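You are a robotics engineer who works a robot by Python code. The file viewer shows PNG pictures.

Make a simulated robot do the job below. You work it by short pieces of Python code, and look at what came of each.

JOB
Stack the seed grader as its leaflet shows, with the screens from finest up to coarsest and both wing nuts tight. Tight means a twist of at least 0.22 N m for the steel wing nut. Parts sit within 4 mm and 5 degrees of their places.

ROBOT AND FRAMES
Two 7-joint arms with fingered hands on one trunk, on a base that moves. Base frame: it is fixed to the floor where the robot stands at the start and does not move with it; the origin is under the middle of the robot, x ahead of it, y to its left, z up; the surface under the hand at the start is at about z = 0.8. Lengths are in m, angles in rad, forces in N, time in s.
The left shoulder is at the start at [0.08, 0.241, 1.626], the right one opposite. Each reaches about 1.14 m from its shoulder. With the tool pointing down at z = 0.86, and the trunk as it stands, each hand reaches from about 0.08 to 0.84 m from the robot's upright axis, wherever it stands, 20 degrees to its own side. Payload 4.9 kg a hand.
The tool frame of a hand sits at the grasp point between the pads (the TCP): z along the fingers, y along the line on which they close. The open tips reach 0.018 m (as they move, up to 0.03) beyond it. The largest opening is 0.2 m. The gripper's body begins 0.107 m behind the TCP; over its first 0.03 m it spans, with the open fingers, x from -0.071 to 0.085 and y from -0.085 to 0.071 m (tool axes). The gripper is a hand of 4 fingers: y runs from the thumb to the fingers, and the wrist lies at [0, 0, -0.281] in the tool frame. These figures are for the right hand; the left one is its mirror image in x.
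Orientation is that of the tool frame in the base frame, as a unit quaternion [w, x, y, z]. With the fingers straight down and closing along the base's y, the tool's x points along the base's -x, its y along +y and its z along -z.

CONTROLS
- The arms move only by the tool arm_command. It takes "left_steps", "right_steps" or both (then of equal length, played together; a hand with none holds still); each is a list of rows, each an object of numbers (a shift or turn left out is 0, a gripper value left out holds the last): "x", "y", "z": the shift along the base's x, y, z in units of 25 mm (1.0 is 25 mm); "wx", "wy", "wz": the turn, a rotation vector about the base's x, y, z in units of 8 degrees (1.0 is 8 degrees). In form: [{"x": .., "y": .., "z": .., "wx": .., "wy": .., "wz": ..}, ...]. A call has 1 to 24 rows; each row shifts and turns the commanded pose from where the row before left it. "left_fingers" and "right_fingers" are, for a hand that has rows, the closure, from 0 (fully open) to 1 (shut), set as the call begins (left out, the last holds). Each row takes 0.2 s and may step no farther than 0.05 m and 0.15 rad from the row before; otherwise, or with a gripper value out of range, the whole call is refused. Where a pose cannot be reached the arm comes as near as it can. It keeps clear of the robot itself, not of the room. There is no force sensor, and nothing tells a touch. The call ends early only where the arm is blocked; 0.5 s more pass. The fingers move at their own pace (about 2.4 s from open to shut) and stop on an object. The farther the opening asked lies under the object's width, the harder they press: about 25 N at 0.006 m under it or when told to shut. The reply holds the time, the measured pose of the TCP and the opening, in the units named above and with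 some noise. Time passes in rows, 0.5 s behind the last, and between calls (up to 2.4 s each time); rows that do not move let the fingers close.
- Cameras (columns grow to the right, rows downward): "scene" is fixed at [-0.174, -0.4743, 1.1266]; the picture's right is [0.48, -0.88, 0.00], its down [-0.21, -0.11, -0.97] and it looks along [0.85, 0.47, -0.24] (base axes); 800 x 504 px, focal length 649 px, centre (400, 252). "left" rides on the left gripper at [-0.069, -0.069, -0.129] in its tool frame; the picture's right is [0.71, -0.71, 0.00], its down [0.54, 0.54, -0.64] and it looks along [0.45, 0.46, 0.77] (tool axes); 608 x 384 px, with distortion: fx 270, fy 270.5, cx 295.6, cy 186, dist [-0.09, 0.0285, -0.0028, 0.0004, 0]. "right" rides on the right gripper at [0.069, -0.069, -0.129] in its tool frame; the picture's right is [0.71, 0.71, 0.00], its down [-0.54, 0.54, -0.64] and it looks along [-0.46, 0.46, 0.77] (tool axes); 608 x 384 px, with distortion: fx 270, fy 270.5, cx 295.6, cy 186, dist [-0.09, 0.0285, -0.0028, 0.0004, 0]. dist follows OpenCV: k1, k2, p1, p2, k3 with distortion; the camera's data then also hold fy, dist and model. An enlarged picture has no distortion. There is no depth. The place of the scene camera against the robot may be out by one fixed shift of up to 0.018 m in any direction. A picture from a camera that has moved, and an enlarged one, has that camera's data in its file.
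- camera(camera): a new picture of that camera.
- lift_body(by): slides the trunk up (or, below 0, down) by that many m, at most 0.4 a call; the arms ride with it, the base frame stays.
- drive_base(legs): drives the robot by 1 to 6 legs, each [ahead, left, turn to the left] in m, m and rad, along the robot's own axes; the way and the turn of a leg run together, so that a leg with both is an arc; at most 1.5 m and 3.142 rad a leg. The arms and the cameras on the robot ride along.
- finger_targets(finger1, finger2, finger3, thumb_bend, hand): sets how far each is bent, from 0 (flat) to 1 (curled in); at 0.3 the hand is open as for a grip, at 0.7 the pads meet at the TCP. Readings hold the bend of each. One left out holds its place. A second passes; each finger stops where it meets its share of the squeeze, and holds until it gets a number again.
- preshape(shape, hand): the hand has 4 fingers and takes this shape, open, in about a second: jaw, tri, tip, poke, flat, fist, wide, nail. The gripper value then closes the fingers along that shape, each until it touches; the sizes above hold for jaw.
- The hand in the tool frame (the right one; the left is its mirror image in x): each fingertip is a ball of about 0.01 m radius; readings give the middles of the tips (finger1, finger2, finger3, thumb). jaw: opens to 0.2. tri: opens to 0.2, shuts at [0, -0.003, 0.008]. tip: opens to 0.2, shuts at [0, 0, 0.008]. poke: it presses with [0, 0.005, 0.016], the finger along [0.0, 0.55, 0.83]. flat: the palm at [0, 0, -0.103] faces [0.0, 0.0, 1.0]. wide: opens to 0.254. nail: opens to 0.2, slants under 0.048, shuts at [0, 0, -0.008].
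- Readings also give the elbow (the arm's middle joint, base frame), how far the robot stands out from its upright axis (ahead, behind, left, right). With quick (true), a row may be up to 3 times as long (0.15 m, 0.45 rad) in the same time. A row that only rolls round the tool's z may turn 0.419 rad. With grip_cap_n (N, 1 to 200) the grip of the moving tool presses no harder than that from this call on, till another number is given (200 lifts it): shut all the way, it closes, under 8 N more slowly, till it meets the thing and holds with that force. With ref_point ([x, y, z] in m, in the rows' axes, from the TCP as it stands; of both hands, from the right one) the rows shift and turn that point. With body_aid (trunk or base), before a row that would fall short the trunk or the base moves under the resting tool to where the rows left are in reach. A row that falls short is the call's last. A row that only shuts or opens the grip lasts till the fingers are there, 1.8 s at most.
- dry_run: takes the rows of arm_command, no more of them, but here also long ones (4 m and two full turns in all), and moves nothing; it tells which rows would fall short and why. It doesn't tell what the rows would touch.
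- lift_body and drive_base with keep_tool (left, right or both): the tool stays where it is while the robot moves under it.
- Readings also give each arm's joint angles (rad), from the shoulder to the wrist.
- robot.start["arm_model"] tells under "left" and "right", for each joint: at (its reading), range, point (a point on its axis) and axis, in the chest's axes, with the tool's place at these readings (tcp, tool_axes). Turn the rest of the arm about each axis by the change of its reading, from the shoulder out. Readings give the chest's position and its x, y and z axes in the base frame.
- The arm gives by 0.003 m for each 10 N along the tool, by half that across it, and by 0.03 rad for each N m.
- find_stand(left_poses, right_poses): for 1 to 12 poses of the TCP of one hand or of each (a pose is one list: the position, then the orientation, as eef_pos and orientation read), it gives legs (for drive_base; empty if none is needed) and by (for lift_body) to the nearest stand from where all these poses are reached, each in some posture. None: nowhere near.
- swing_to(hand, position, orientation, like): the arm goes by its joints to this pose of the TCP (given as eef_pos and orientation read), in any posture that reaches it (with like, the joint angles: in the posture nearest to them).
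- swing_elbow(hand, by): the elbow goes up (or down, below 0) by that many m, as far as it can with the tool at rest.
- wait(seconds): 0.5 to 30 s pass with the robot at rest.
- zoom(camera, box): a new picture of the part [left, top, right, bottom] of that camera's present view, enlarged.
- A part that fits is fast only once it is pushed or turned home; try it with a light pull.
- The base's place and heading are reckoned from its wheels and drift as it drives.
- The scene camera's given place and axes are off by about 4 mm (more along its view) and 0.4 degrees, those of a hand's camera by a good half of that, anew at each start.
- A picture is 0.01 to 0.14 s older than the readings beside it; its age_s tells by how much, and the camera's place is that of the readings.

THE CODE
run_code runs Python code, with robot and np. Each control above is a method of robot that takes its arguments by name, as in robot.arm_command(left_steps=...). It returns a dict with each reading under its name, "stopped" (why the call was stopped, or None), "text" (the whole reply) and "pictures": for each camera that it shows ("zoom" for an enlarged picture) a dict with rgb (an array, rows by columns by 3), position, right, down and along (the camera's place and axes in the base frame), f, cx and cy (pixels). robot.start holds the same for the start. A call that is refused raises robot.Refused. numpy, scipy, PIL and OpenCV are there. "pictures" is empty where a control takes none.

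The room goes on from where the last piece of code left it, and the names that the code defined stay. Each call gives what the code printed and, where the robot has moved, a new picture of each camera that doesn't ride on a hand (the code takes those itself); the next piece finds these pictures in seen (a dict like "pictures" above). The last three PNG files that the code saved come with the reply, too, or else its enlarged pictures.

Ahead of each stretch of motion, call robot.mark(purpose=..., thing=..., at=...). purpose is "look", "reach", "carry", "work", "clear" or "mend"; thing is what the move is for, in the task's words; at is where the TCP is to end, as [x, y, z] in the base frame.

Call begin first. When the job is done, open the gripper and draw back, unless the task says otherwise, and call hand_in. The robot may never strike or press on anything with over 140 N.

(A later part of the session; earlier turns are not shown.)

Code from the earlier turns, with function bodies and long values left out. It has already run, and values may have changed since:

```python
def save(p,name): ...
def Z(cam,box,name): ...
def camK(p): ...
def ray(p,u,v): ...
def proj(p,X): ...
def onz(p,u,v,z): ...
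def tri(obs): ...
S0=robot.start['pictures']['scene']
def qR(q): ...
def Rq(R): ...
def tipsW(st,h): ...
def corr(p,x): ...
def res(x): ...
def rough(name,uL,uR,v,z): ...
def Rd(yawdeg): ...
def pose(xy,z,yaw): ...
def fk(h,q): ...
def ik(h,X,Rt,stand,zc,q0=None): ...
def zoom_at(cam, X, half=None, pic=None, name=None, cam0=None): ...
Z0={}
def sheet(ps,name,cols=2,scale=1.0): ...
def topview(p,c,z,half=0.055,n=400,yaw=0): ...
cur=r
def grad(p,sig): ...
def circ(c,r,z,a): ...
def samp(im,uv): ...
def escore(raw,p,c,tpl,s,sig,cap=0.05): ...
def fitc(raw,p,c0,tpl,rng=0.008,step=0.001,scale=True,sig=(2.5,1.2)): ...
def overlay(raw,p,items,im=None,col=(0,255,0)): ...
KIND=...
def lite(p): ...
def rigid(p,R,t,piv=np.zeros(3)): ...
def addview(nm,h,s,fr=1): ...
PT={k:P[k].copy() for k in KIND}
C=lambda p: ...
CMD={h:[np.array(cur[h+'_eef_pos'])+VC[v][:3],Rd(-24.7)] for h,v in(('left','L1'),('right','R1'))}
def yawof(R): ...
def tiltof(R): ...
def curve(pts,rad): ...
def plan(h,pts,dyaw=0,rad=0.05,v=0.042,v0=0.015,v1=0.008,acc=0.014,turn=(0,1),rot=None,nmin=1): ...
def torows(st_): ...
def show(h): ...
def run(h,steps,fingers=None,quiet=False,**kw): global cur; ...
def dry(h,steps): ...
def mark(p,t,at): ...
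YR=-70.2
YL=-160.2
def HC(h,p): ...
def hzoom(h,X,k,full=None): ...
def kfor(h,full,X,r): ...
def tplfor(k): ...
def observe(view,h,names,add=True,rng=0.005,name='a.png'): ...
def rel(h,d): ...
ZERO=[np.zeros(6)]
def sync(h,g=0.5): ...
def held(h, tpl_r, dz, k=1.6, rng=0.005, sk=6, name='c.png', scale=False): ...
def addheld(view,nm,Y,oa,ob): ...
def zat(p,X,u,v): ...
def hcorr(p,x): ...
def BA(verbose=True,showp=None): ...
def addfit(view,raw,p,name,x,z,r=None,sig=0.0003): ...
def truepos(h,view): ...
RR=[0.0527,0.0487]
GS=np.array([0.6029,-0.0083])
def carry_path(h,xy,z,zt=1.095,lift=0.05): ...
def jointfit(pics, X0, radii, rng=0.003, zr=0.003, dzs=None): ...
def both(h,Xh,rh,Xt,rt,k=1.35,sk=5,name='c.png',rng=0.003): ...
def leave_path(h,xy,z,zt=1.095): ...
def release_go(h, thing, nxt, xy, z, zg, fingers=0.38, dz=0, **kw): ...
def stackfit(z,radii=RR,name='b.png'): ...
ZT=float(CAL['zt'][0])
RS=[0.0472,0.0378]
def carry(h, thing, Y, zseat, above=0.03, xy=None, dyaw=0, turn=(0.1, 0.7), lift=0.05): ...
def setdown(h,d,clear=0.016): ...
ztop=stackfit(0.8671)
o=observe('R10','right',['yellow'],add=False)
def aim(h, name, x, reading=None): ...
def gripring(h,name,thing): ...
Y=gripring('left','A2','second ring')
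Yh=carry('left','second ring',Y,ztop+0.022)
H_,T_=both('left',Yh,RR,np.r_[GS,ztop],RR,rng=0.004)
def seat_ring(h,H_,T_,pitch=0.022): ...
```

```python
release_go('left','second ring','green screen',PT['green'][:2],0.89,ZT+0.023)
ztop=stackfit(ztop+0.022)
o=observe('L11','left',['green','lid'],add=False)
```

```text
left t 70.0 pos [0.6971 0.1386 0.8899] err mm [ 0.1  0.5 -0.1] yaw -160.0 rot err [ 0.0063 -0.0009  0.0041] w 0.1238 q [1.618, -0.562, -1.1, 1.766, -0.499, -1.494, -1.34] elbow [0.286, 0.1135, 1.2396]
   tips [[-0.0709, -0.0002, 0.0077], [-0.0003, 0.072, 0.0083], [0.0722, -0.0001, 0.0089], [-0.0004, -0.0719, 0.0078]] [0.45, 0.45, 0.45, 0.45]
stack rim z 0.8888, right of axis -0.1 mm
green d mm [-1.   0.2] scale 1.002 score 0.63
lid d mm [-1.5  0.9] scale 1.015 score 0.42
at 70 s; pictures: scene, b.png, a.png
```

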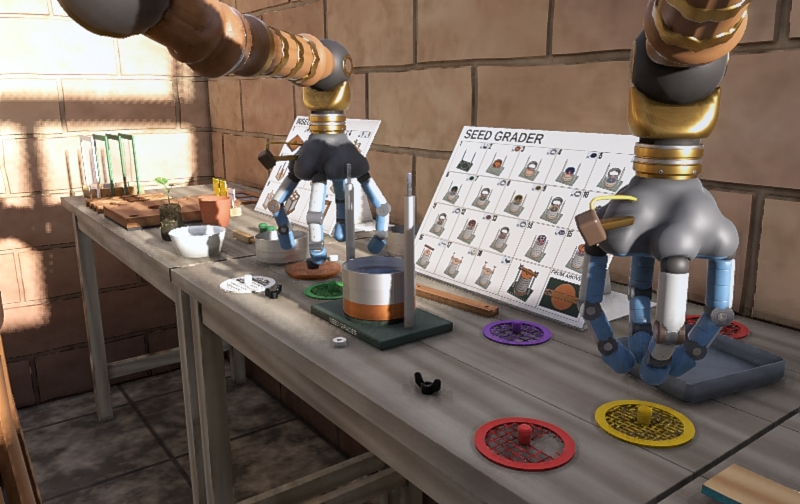

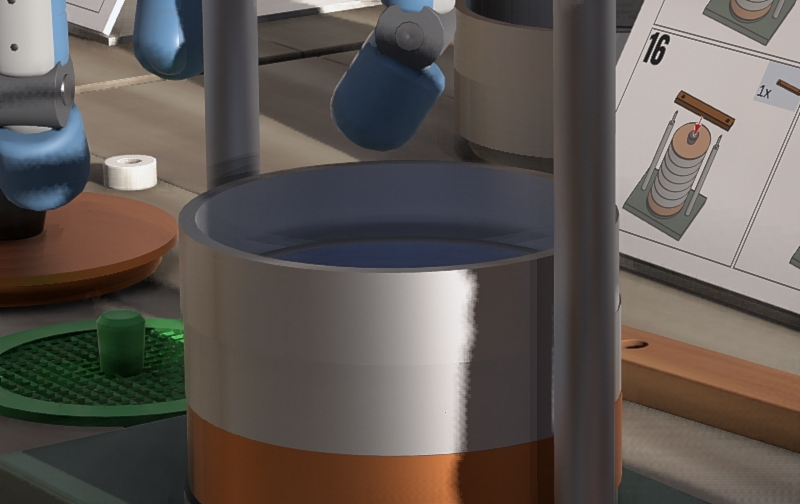

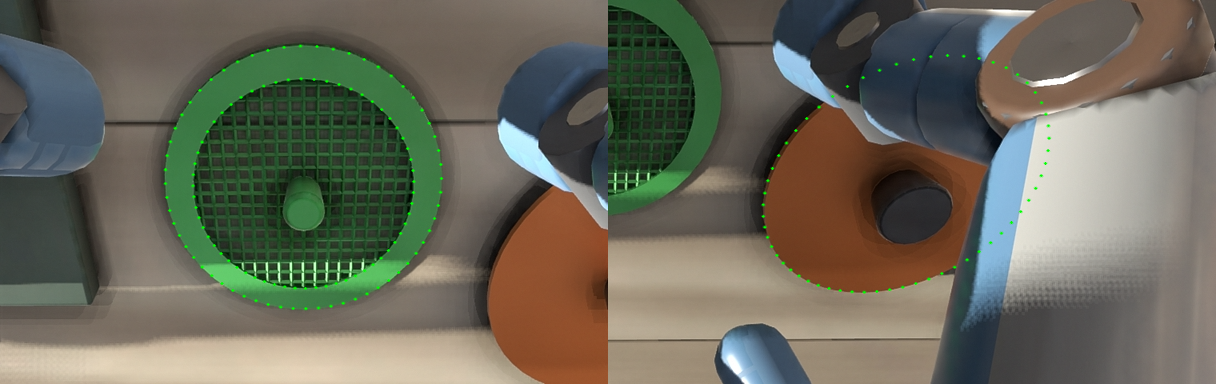

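```python
def gripscreen(h,name,thing):
    X=PT[name];mark('reach',thing,np.r_[X[:2],ZT+0.023])
    wide=cur[h+'_width']>0.06
    run(h,plan(h,[np.r_[X[:2],ZT+0.045],np.r_[X[:2],ZT+0.0232]],rad=0.02,v=0.014 if wide else 0.03),fingers=0.85,quiet=True)
    run(h,ZERO*2,fingers=1.0,grip_cap_n=12)
    assert 0.004<cur[h+'_width']<0.016
    return X.copy()
aim('left','green',o['green'])
Y=gripscreen('left','green','green screen')
Yh=carry('left','green screen',Y,ztop-0.016)
H_,T_=both('left',Yh,RS,np.r_[GS,ztop],RR,rng=0.004)
```

```text
left t 73.3 pos [0.6956 0.1387 0.8252] err mm [-1.4  0.6  0.6] yaw -160.0 rot err [ 0.0043 -0.0013  0.0041] w 0.0099 q [1.585, -0.468, -1.098, 1.6, -0.422, -1.388, -1.246] elbow [0.2913, 0.1473, 1.2173]
   tips [[-0.0132, 0.0001, 0.0081], [0.0, 0.0138, 0.0086], [0.0137, 0.0001, 0.008], [0.0003, -0.0133, 0.0084]] [0.69, 0.68, 0.68, 0.68]
left t 77.5 pos [ 0.6024 -0.0077  0.9237] err mm [-0.5  0.6  0.8] yaw -160.0 rot err [ 0.0043 -0.0013  0.0041] w 0.0107 q [1.412, -0.766, -1.121, 1.798, -0.682, -1.435, -1.117] elbow [0.1979, 0.0655, 1.2938]
   tips [[-0.0141, 0.0007, 0.0065], [0.0, 0.0138, 0.0086], [0.0137, 0.0001, 0.008], [-0.0001, -0.0143, 0.0069]] [0.69, 0.68, 0.69, 0.68]
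held [ 0.6018 -0.0082  0.903 ] [np.float64(0.37), np.float64(0.36)] target [ 0.6014 -0.0085  0.8891] [np.float64(0.4), np.float64(0.34)] target-held mm [ -0.3  -0.2 -14. ]
at 78 s; pictures: scene, c.png
```

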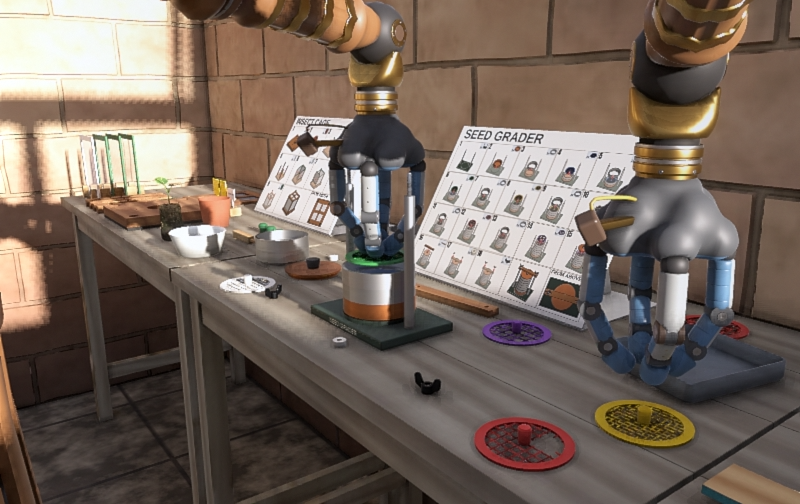

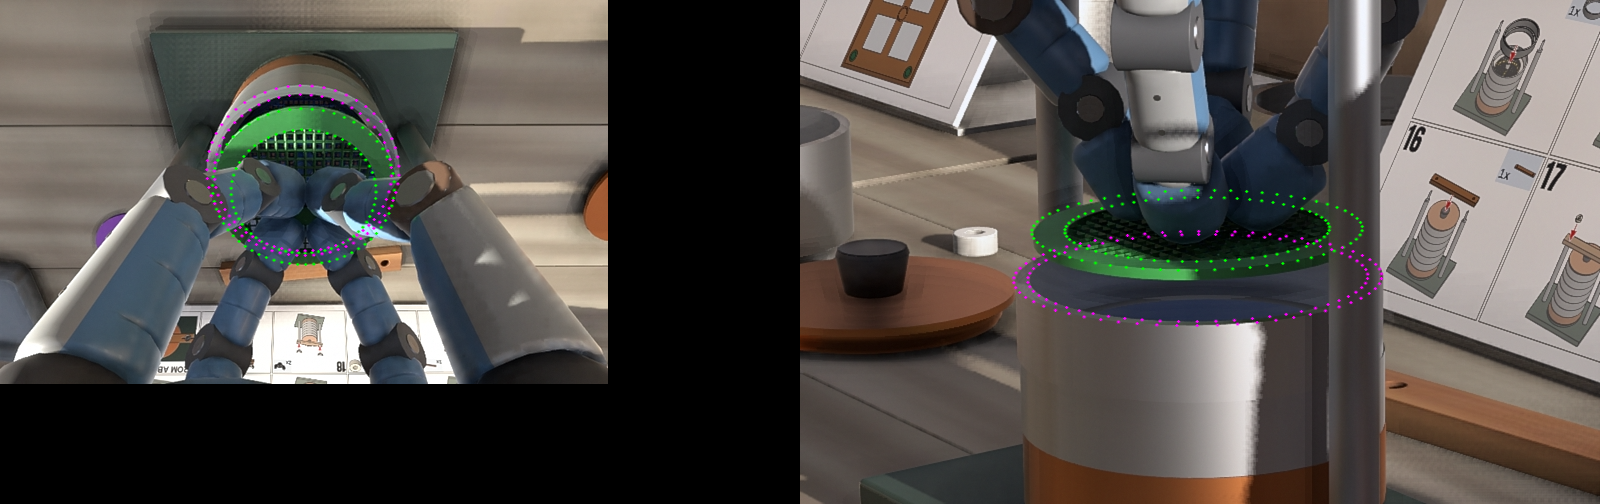

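```python
def seat_screen(h,H_,T_):
    z0=cur[h+'_eef_pos'][2];d=T_-H_+[0,0,-0.016];setdown(h,d,clear=0.023)
    print('asked %.1f, went %.1f mm'%(d[2]*1000,(cur[h+'_eef_pos'][2]-z0)*1000))
    b=zoom_at('scene',np.r_[GS,T_[2]],half=6);a=hzoom(h,H_+d,1.8);sheet([a,b],'b.png')
seat_screen('left',H_,T_)
```

```text
left t 78.7 pos [ 0.6024 -0.0068  0.8941] err mm [-0.2  1.7  1.1] yaw -160.0 rot err [ 0.0043 -0.0013  0.0041] w 0.0102 q [1.417, -0.738, -1.107, 1.728, -0.66, -1.386, -1.094] elbow [0.2067, 0.0726, 1.2811]
   tips [[-0.014, 0.0, 0.0073], [0.0, 0.0138, 0.0086], [0.0137, 0.0001, 0.008], [-0.0001, -0.0143, 0.0069]] [0.69, 0.68, 0.68, 0.68]
asked -30.0, went -29.6 mm
at 79 s; pictures: scene, b.png
```

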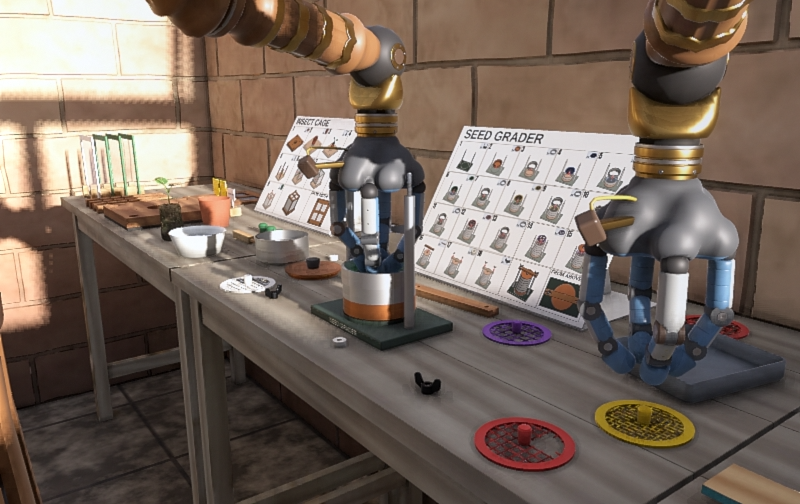

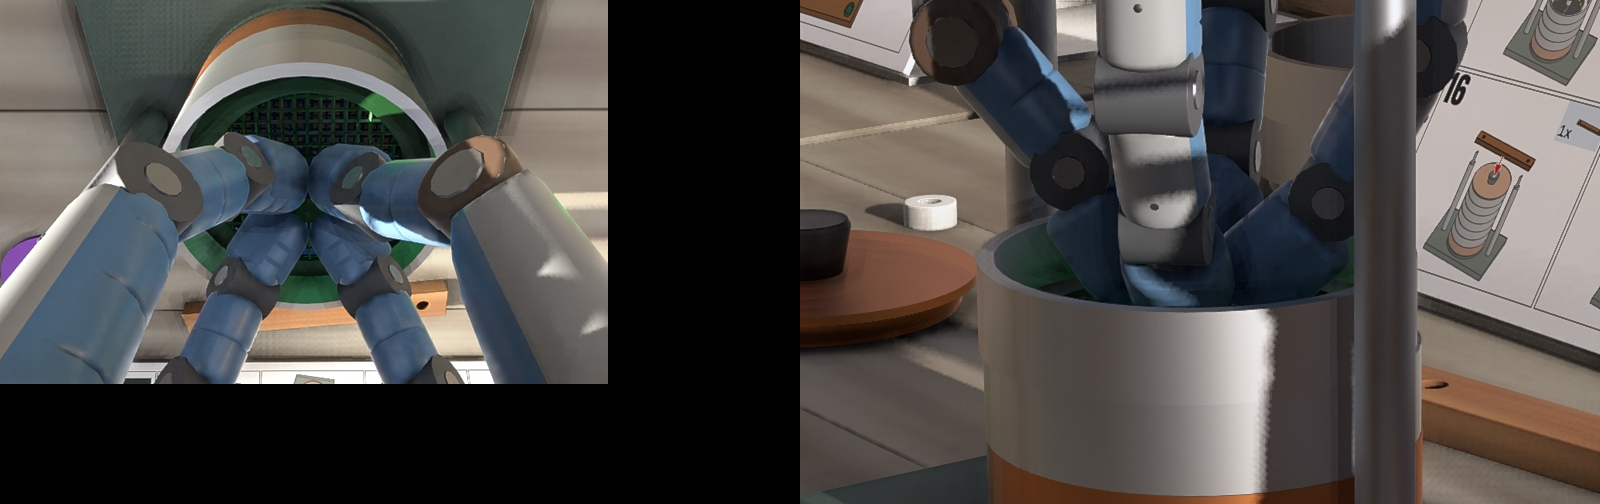

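```python
release_go('left','green screen','third ring',PT['B'][:2],PT['B'][2]+0.085,PT['B'][2],fingers=0.885)
ztop=stackfit(ztop)
o=observe('L12','left',['B'],add=False)
```

```text
left t 85.3 pos [0.8288 0.3501 0.9396] err mm [-0.5  2.5  1.6] yaw -160.2 rot err [0.0016 0.0023 0.0002] w 0.0231 q [1.59, 0.246, -1.332, 1.679, 0.241, -1.731, -1.018] elbow [0.4201, 0.4249, 1.1953]
   tips [[-0.0203, 0.0002, 0.0081], [0.0003, 0.0215, 0.0077], [0.0215, 0.0002, 0.0082], [0.0001, -0.0214, 0.0078]] [0.66, 0.65, 0.65, 0.65]
stack rim z 0.8889, right of axis -0.5 mm
B d mm [1.  1.5] scale 0.998 score 0.52
at 85 s; pictures: scene, b.png, a.png
```

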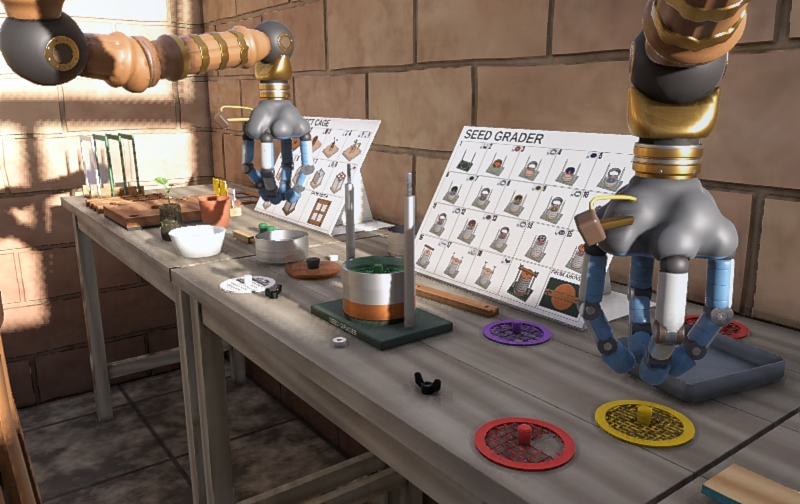

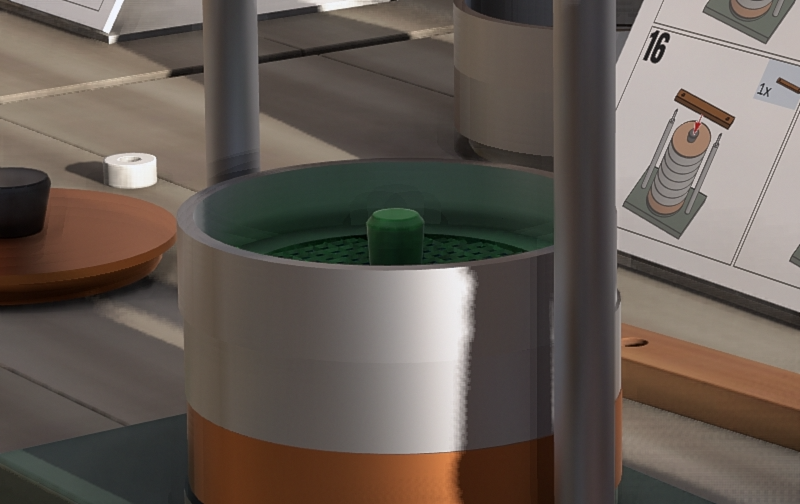

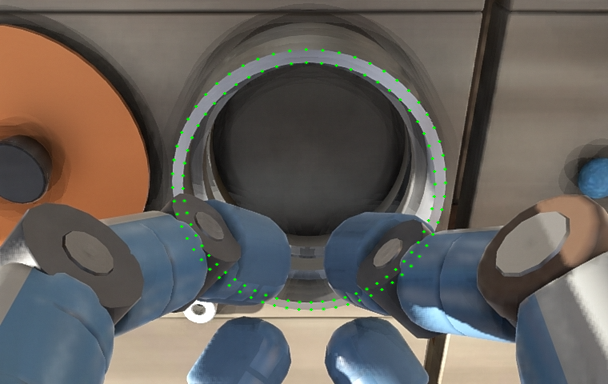

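```python
def gripring(h,name,thing):
    X=PT[name];mark('reach',thing,np.r_[X[:2],X[2]-0.001])
    narrow=cur[h+'_width']<0.11
    run(h,plan(h,[np.r_[X[:2],X[2]+0.03],np.r_[X[:2],X[2]-0.001]],rad=0.015,v=0.011 if narrow else 0.042,v0=0.006 if narrow else 0.015),fingers=0.38,quiet=True)
    run(h,ZERO,fingers=1.0,grip_cap_n=15)
    assert 0.095<cur[h+'_width']<0.106
    return X.copy()
aim('left','B',o['B'])
Y=gripring('left','B','third ring')
Yh=carry('left','third ring',Y,ztop+0.022)
H_,T_=both('left',Yh,RR,np.r_[GS,ztop],RR,rng=0.004)
```

```text
left t 89.5 pos [0.831  0.3474 0.8523] err mm [ 1.7 -0.2  0.3] yaw -160.1 rot err [0.0039 0.0007 0.0021] w 0.1033 q [1.532, 0.251, -1.33, 1.452, 0.243, -1.511, -1.016] elbow [0.4226, 0.4226, 1.1975]
   tips [[-0.0615, -0.0002, 0.0081], [-0.0009, 0.0597, 0.0083], [0.061, 0.0007, 0.0078], [0.0001, -0.0602, 0.0067]] [0.5, 0.5, 0.5, 0.49]
left t 94.5 pos [ 0.6036 -0.0086  0.938 ] err mm [ 0.7 -0.3 -1.9] yaw -160.1 rot err [ 0.0043 -0.0013  0.0021] w 0.1022 q [1.408, -0.768, -1.145, 1.827, -0.689, -1.471, -1.115] elbow [0.1962, 0.064, 1.2908]
   tips [[-0.0597, -0.0004, 0.0076], [-0.0001, 0.0602, 0.0073], [0.061, 0.0007, 0.0078], [-0.0001, -0.0601, 0.0082]] [0.5, 0.5, 0.5, 0.49]
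held [ 0.6041 -0.0093  0.9406] [np.float64(0.5), np.float64(0.35)] target [ 0.6016 -0.008   0.8891] [np.float64(0.52), np.float64(0.39)] target-held mm [ -2.5   1.4 -51.5]
at 95 s; pictures: scene, c.png
```

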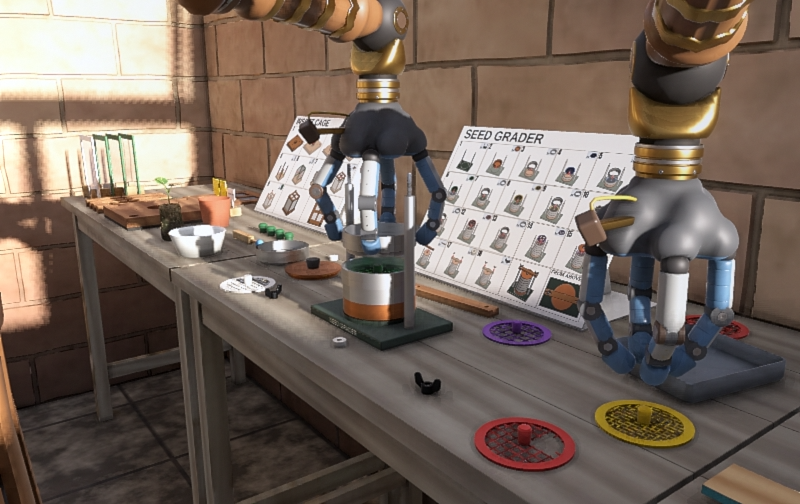

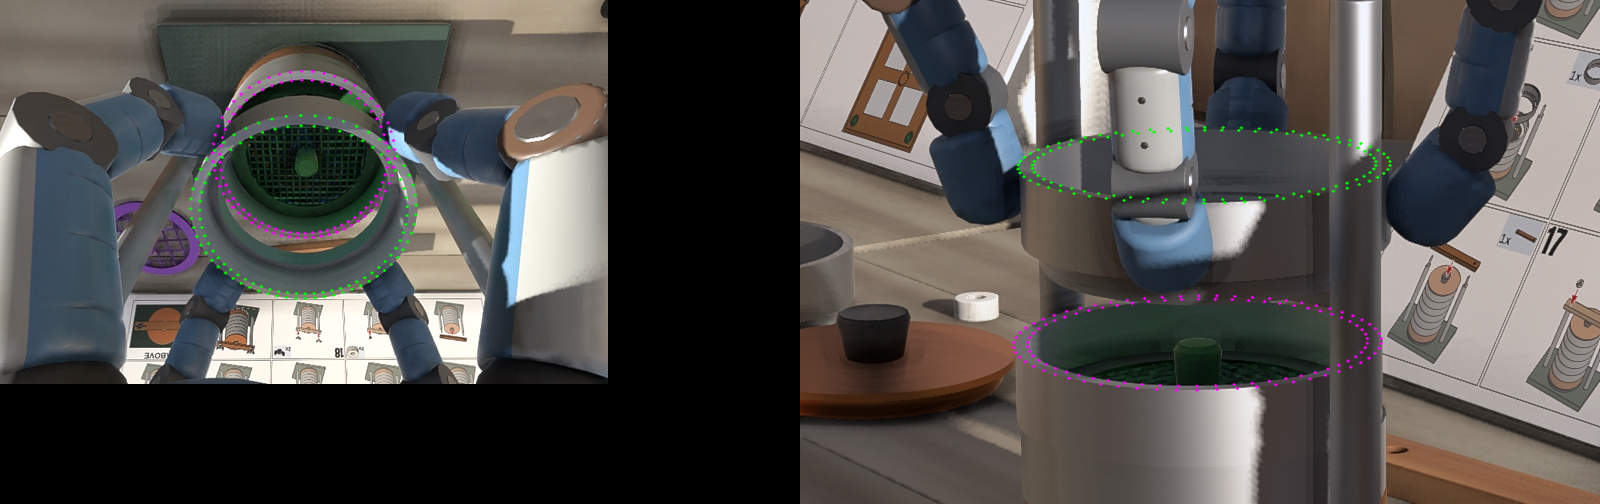

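```python
def bias(T_):
    b=GS-T_[:2];n=np.linalg.norm(b);T2=T_.copy();T2[:2]+=b*min(0.5,0.0006/max(n,1e-9));return T2
X=seat_ring('left',H_,bias(T_))
```

```text
left t 95.6 pos [ 0.6034 -0.0095  0.9097] err mm [ 2.4 -2.4 -0.2] yaw -160.1 rot err [0.0039 0.0007 0.0021] w 0.1022 q [1.414, -0.75, -1.119, 1.765, -0.67, -1.417, -1.101] elbow [0.2035, 0.0694, 1.2873]
   tips [[-0.0597, -0.0004, 0.0076], [-0.0001, 0.0602, 0.0073], [0.061, 0.0007, 0.0078], [-0.0001, -0.0601, 0.0082]] [0.5, 0.5, 0.5, 0.49]
ring now [ 0.6019 -0.0072  0.9122] [np.float64(0.54), np.float64(0.21)] above seat mm 1.3
at 96 s; pictures: scene, b.png
```

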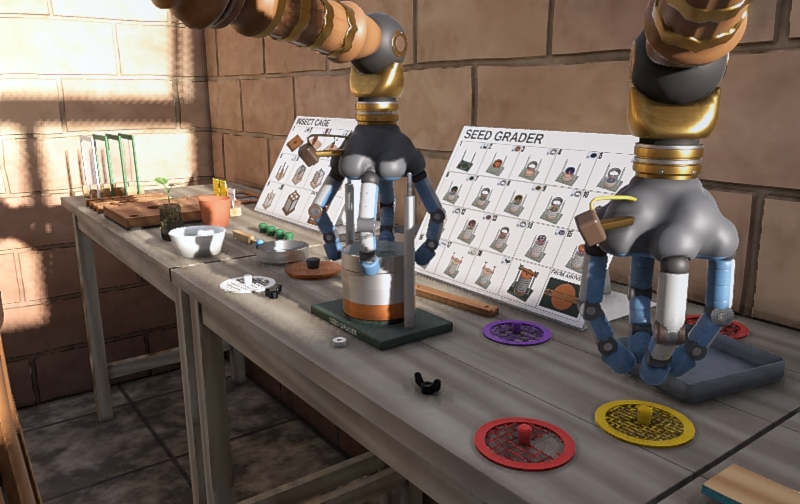

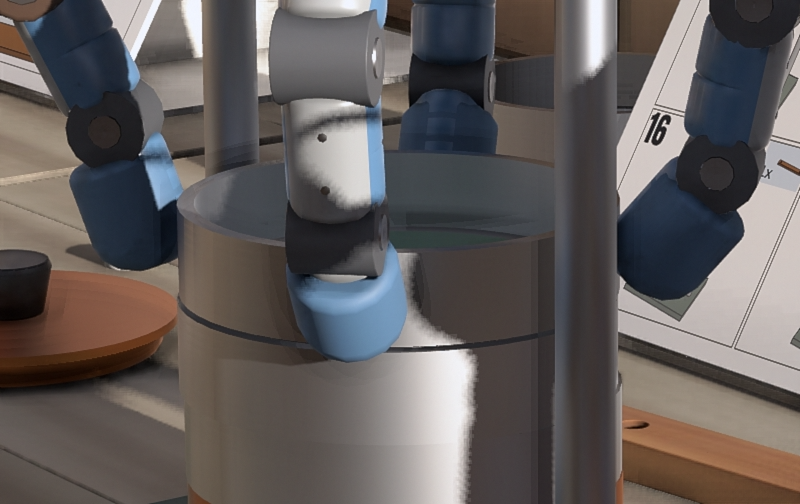

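```python
PT['B2']=np.r_[PT['B'][:2],0.831];KIND['B2']='pan'
sync('left',0.4)
release_go('left','third ring','fourth ring',PT['B'][:2],0.885,0.83)
ztop=stackfit(ztop+0.022)
oL=observe('L13','left',['B2'],add=False);aim('left','B2',oL['B2'])
```

```text
left t 102.1 pos [0.8303 0.3479 0.8862] err mm [1.  0.3 1.2] yaw -160.0 rot err [0.     0.     0.0041] w 0.123 q [1.538, 0.216, -1.278, 1.548, 0.208, -1.609, -1.051] elbow [0.4202, 0.4115, 1.1918]
   tips [[-0.0708, -0.0003, 0.0076], [-0.0007, 0.0719, 0.0081], [0.0715, 0.0001, 0.0077], [0.0, -0.0707, 0.008]] [0.46, 0.45, 0.45, 0.45]
stack rim z 0.9110, right of axis -0.2 mm
B2 d mm [1.2 2. ] scale 0.995 score 0.62
at 102 s; pictures: scene, b.png, a.png
```

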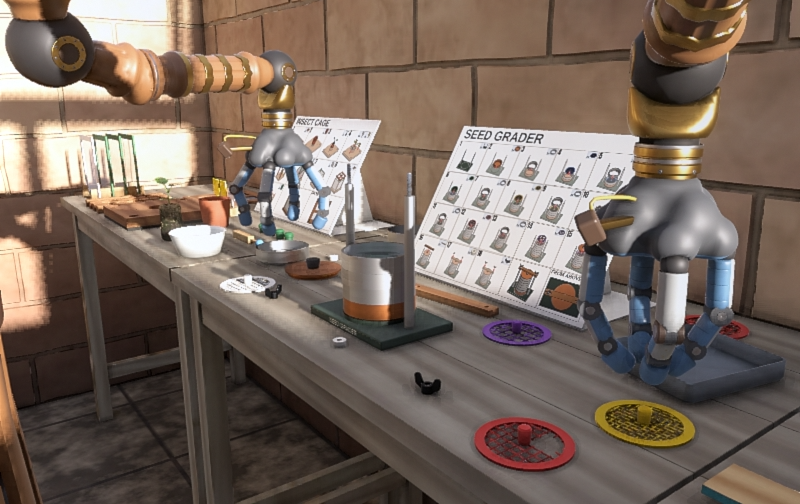

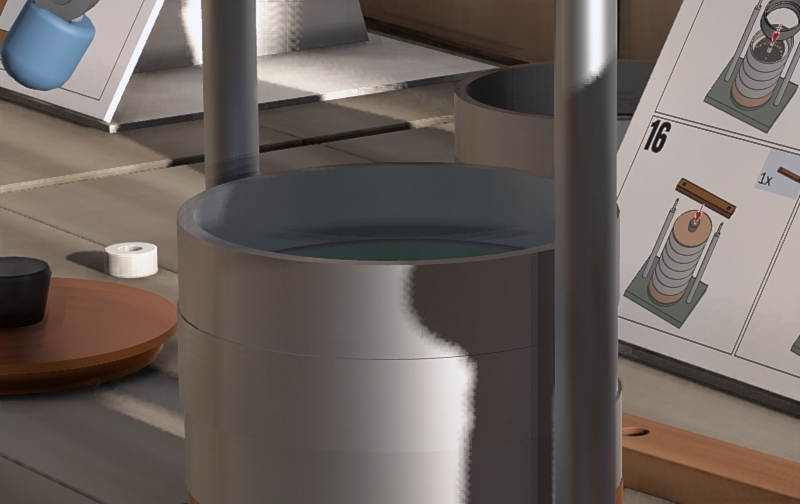

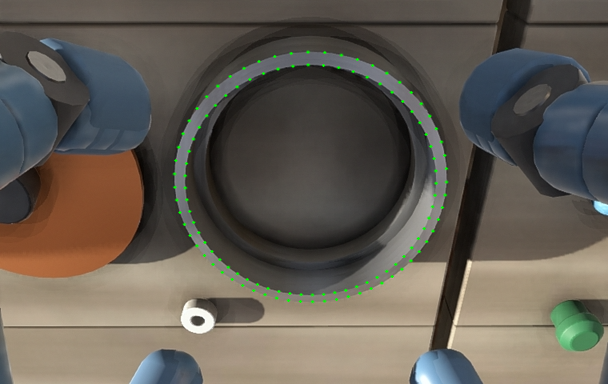

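```python
th=np.radians(-24.5);nn=np.array([np.cos(th),np.sin(th)]);tt=np.array([-np.sin(th),np.cos(th)])
def ds(X): return np.array([np.array(X[:2])@nn,np.array(X[:2])@tt])
def xy_(d,s): return d*nn+s*tt
S=C(S0)
a=onz(S,583.5,330.5,ZT);b=onz(S,403,270,ZT);print('leaflet foot',ds(a),ds(b))
for (u,v),s in(((661,137),ds(a)[1]),((464,126),ds(b)[1])):
    o_,d_=ray(S,u,v);t=(s-o_[:2]@tt)/(d_[:2]@tt);X=o_+t*d_;print('top',ds(X),X[2])
print('back edge',[ds(onz(C(Z0['red']),u,v,ZT)) for u,v in((0,88),(790,298))])
print('red',ds(PT['red']),'C',ds(PT['C']),'G',ds(GS))
Y=gripscreen('right','yellow','yellow screen')
Yh=carry('right','yellow screen',Y,ztop-0.016)
H_,T_=both('right',Yh,RS,np.r_[GS,ztop],RR,rng=0.004)
```

```text
leaflet foot [0.7604 0.0378] [0.7558 0.4515]
top [0.9123 0.0378] 1.064713938827551
top [0.9057 0.4515] 1.065869908973003
back edge [array([0.9986, 0.0908]), array([ 0.9953, -0.1216])]
red [ 0.9129 -0.0669] C [0.8518 0.5431] G [0.5521 0.2425]
right t 104.8 pos [ 0.4621 -0.3981  0.8251] err mm [-4.3 -1.4  0.5] yaw -70.0 rot err [0.0028 0.0005 0.0026] w 0.012 q [1.314, 0.888, -2.178, 1.529, 0.806, -1.08, -0.143] elbow [0.1067, -0.4385, 1.3275]
   tips [[0.0145, 0.0001, 0.0061], [0.0008, 0.0127, 0.0072], [-0.0133, 0.0001, 0.0071], [0.0002, -0.0147, 0.0061]] [0.69, 0.69, 0.69, 0.67]
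right t 109.6 pos [ 0.5994 -0.0098  0.9431] err mm [-3.5 -1.5 -2.1] yaw -70.0 rot err [0.0028 0.0005 0.0026] w 0.0119 q [0.548, 0.719, -1.859, 1.74, 0.684, -1.51, 0.572] elbow [0.325, -0.3196, 1.2806]
   tips [[0.0145, 0.0001, 0.0061], [0.0002, 0.0132, 0.0065], [-0.0141, 0.0002, 0.0068], [-0.0003, -0.014, 0.0064]] [0.69, 0.69, 0.69, 0.67]
held [ 0.5985 -0.0094  0.9242] [np.float64(0.43), np.float64(0.39)] target [ 0.6027 -0.0081  0.911 ] [np.float64(0.36), np.float64(0.42)] target-held mm [  4.2   1.2 -13.2]
at 110 s; pictures: scene, c.png
```

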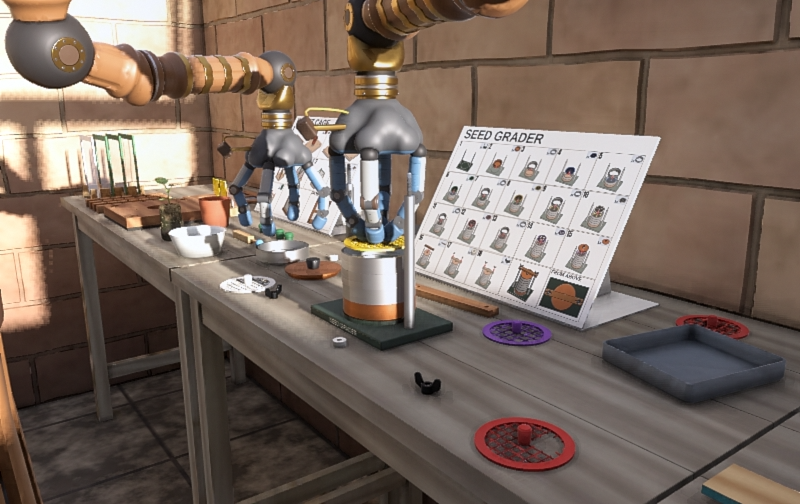

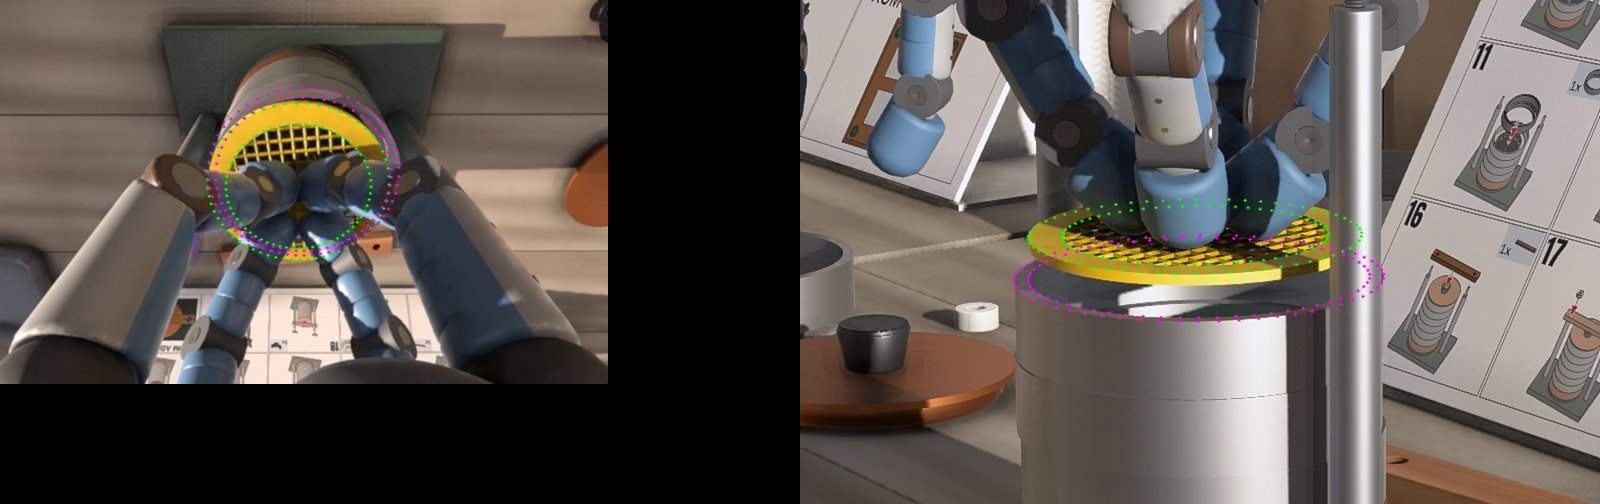

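```python
d=np.r_[(T_-H_)[:2],-0.0065]
run('right',plan('right',[rel('right',d)],v=0.005,v0=0.004,v1=0.003))
H_,T_=both('right',H_+d,RS,np.r_[GS,ztop],RR,rng=0.003,sk=6)
```

```text
right t 110.3 pos [ 0.6043 -0.008   0.9377] err mm [-2.8 -0.9 -1. ] yaw -70.0 rot err [0.0039 0.0021 0.0026] w 0.0119 q [0.532, 0.716, -1.848, 1.716, 0.684, -1.499, 0.564] elbow [0.329, -0.3143, 1.2819]
   tips [[0.0145, 0.0001, 0.0061], [0.0002, 0.0132, 0.0065], [-0.0141, 0.0002, 0.0068], [-0.0003, -0.014, 0.0064]] [0.69, 0.69, 0.69, 0.67]
held [ 0.6031 -0.0089  0.9185] [np.float64(0.43), np.float64(0.35)] target [ 0.6033 -0.0081  0.9109] [np.float64(0.41), np.float64(0.37)] target-held mm [ 0.1  0.8 -7.6]
at 110 s; pictures: scene, c.png
```

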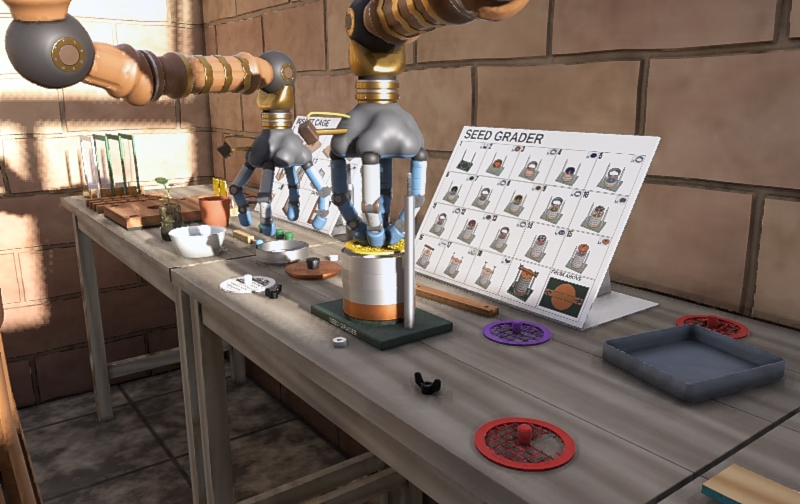

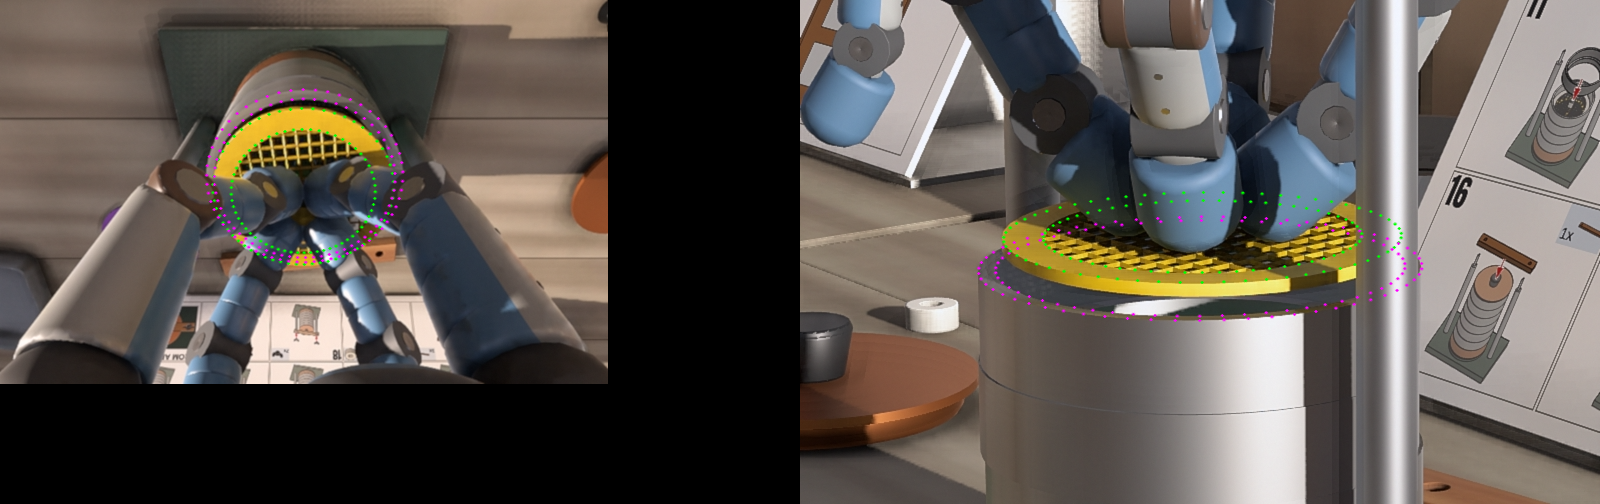

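```python
seat_screen('right',H_,T_)
sync('right',0.7)
zr_=0.97
hr=PT['red'][:2]
c=CMD['right'][0]
pts=[np.r_[c[:2],1.095],np.r_[xy_(0.60,0.03),1.095],np.r_[xy_(0.72,-0.067),1.04],np.r_[hr,zr_]]
s_red=plan('right',pts,rad=[0.035,0.08,0.08],v0=0.006);dry('right',s_red)
stand=cur['robot x, y, heading']
for zc in(1.625,1.58,1.55,1.52):
    print(zc,[ (np.round(ik(h,X,Rd(y),stand,zc)[0][3],2),round(ik(h,X,Rd(y),stand,zc)[1],4)) for h,X,y in(('right',np.r_[hr,0.824],YR),('right',np.r_[hr,0.95],YR),('left',np.r_[PT['C'][:2],0.83],YL),('left',np.r_[PT['C'][:2],0.852],YL))])
```

```text
right t 111.3 pos [ 0.604  -0.0096  0.9128] err mm [-3.2 -3.3 -2.3] yaw -70.0 rot err [0.0011 0.0016 0.0026] w 0.0119 q [0.531, 0.695, -1.862, 1.665, 0.665, -1.457, 0.548] elbow [0.3226, -0.3087, 1.2792]
   tips [[0.0145, 0.0001, 0.0061], [0.0002, 0.0132, 0.0065], [-0.0141, 0.0002, 0.0068], [-0.0003, -0.014, 0.0064]] [0.69, 0.69, 0.69, 0.67]
asked -23.6, went -24.9 mm
20 rows; every row is in reach
right fingertips at the last pose, as now bent (base frame): [[0.796, -0.426, 0.964], [0.813, -0.435, 0.964], [0.805, -0.452, 0.964], [0.787, -0.444, 0.964]]
1.625 [(np.float64(0.19), np.float64(0.0305)), (np.float64(0.61), np.float64(0.0)), (np.float64(0.35), np.float64(0.0)), (np.float64(0.57), np.float64(0.0))]
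1.58 [(np.float64(0.19), np.float64(0.0137)), (np.float64(0.8), np.float64(0.0)), (np.float64(0.71), np.float64(0.0)), (np.float64(0.81), np.float64(0.0))]
1.55 [(np.float64(0.19), np.float64(0.0037)), (np.float64(0.89), np.float64(0.0)), (np.float64(0.84), np.float64(0.0)), (np.float64(0.92), np.float64(0.0))]
1.52 [(np.float64(0.48), np.float64(0.0)), (np.float64(0.96), np.float64(0.0)), (np.float64(0.95), np.float64(0.0)), (np.float64(1.02), np.float64(0.0))]
at 111 s; pictures: scene, b.png
```

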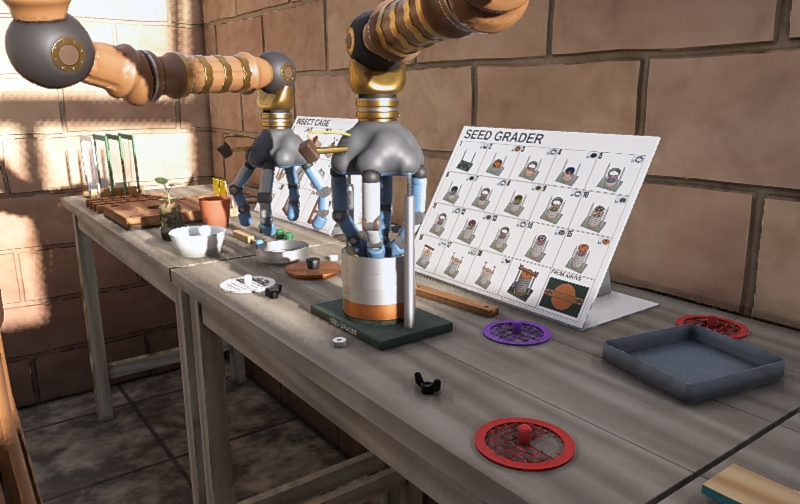

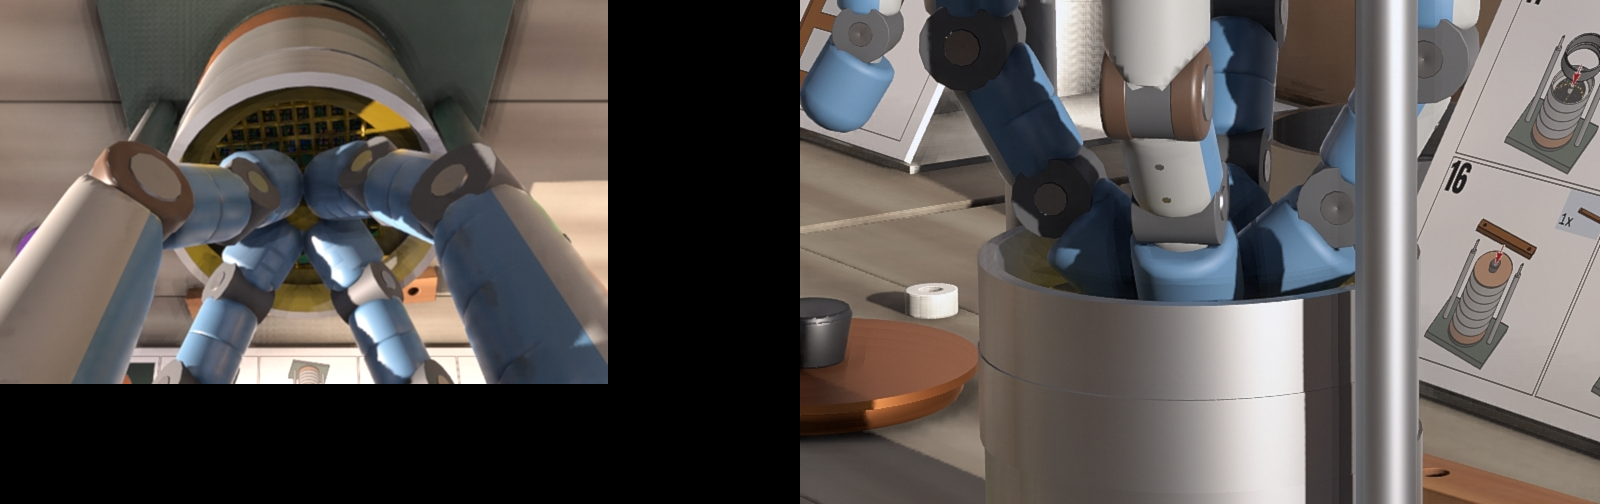

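```python
c=CMD['right'][0]
pts=[np.r_[c[:2],1.095],np.r_[xy_(0.59,0.03),1.095],np.r_[xy_(0.70,-0.07),1.05],np.r_[hr,0.995]]
s_red=plan('right',pts,rad=[0.035,0.08,0.08],v0=0.006)
mark('clear','yellow screen',np.r_[hr,0.995])
run('right',ZERO*2+s_red,fingers=0.885)
ztop=stackfit(ztop)
oR=observe('R14','right',['red'],add=False)
a=robot.camera(camera='right')['pictures']['right'];save(a,'c.png')
```

```text
right t 117.4 pos [ 0.8013 -0.4362  0.9966] err mm [-1.7  3.2  1.6] yaw -70.0 rot err [0.0028 0.0005 0.0026] w 0.023 q [0.489, 1.059, -1.496, 0.86, 1.129, -1.295, -0.365] elbow [0.4036, -0.3944, 1.4083]
   tips [[0.0209, -0.0004, 0.0084], [0.0004, 0.0211, 0.0078], [-0.0212, -0.0002, 0.0083], [0.0001, -0.0204, 0.0078]] [0.65, 0.65, 0.66, 0.65]
stack rim z 0.9109, right of axis -0.1 mm
red d mm [ 0.4 -2.4] scale 1.004 score 0.64
at 117 s; pictures: scene, b.png, a.png, c.png
```

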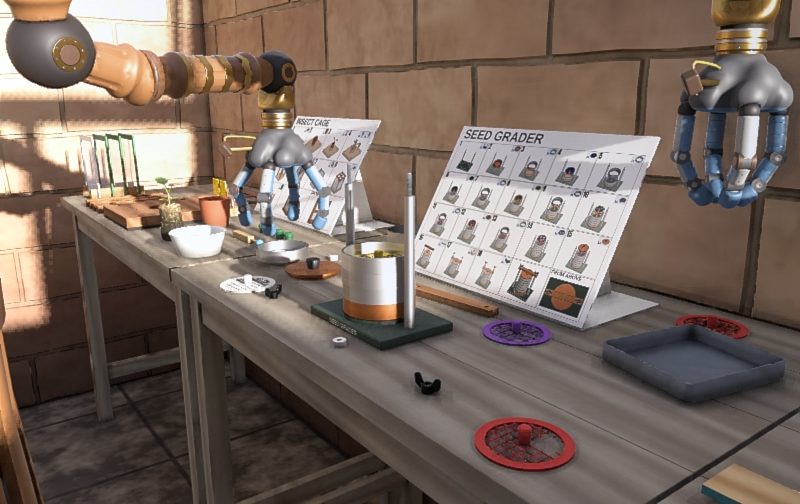

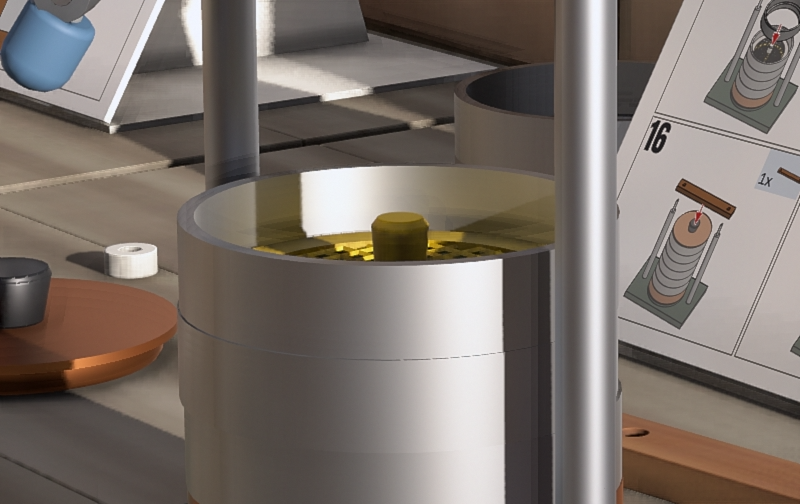

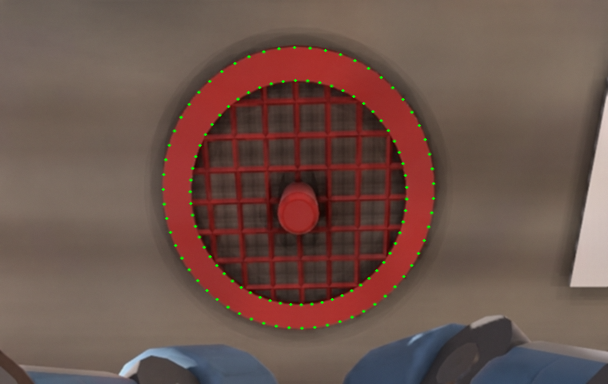

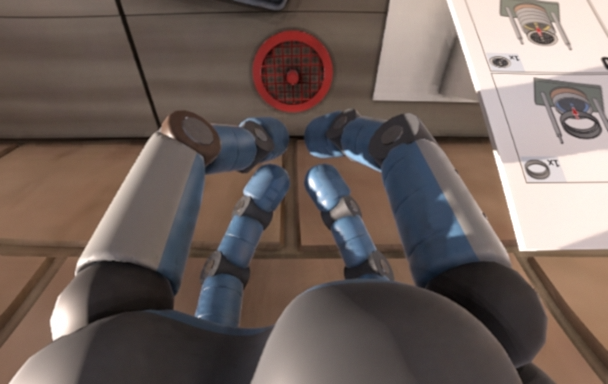

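```python
Y=gripring('left','B2','fourth ring')
Yh=carry('left','fourth ring',Y,ztop+0.022,above=0.02)
H_,T_=both('left',Yh,RR,np.r_[GS,ztop],RR,rng=0.004)
```

```text
left t 120.3 pos [0.8304 0.3478 0.8294] err mm [ 1.1  0.2 -0.6] yaw -160.1 rot err [ 0.0043 -0.0013  0.0021] w 0.1018 q [1.494, 0.22, -1.26, 1.405, 0.208, -1.471, -1.052] elbow [0.4225, 0.4075, 1.1898]
   tips [[-0.06, 0.0002, 0.0084], [-0.0011, 0.0611, 0.0079], [0.0619, -0.0002, 0.0087], [-0.0003, -0.0613, 0.0082]] [0.5, 0.5, 0.49, 0.5]
left t 125.5 pos [ 0.6035 -0.0056  0.9496] err mm [ 0.6  2.7 -2.3] yaw -160.1 rot err [ 0.0066 -0.0029  0.0021] w 0.1018 q [1.37, -0.74, -1.157, 1.862, -0.667, -1.518, -1.091] elbow [0.1947, 0.0778, 1.2825]
   tips [[-0.0589, 0.0002, 0.0085], [-0.0003, 0.0601, 0.0073], [0.0619, -0.0011, 0.0085], [0.0, -0.0596, 0.0081]] [0.5, 0.5, 0.49, 0.5]
held [ 0.6028 -0.005   0.9516] [np.float64(0.52), np.float64(0.37)] target [ 0.6018 -0.0083  0.9112] [np.float64(0.4), np.float64(0.32)] target-held mm [ -1.   -3.3 -40.4]
at 126 s; pictures: scene, c.png
```

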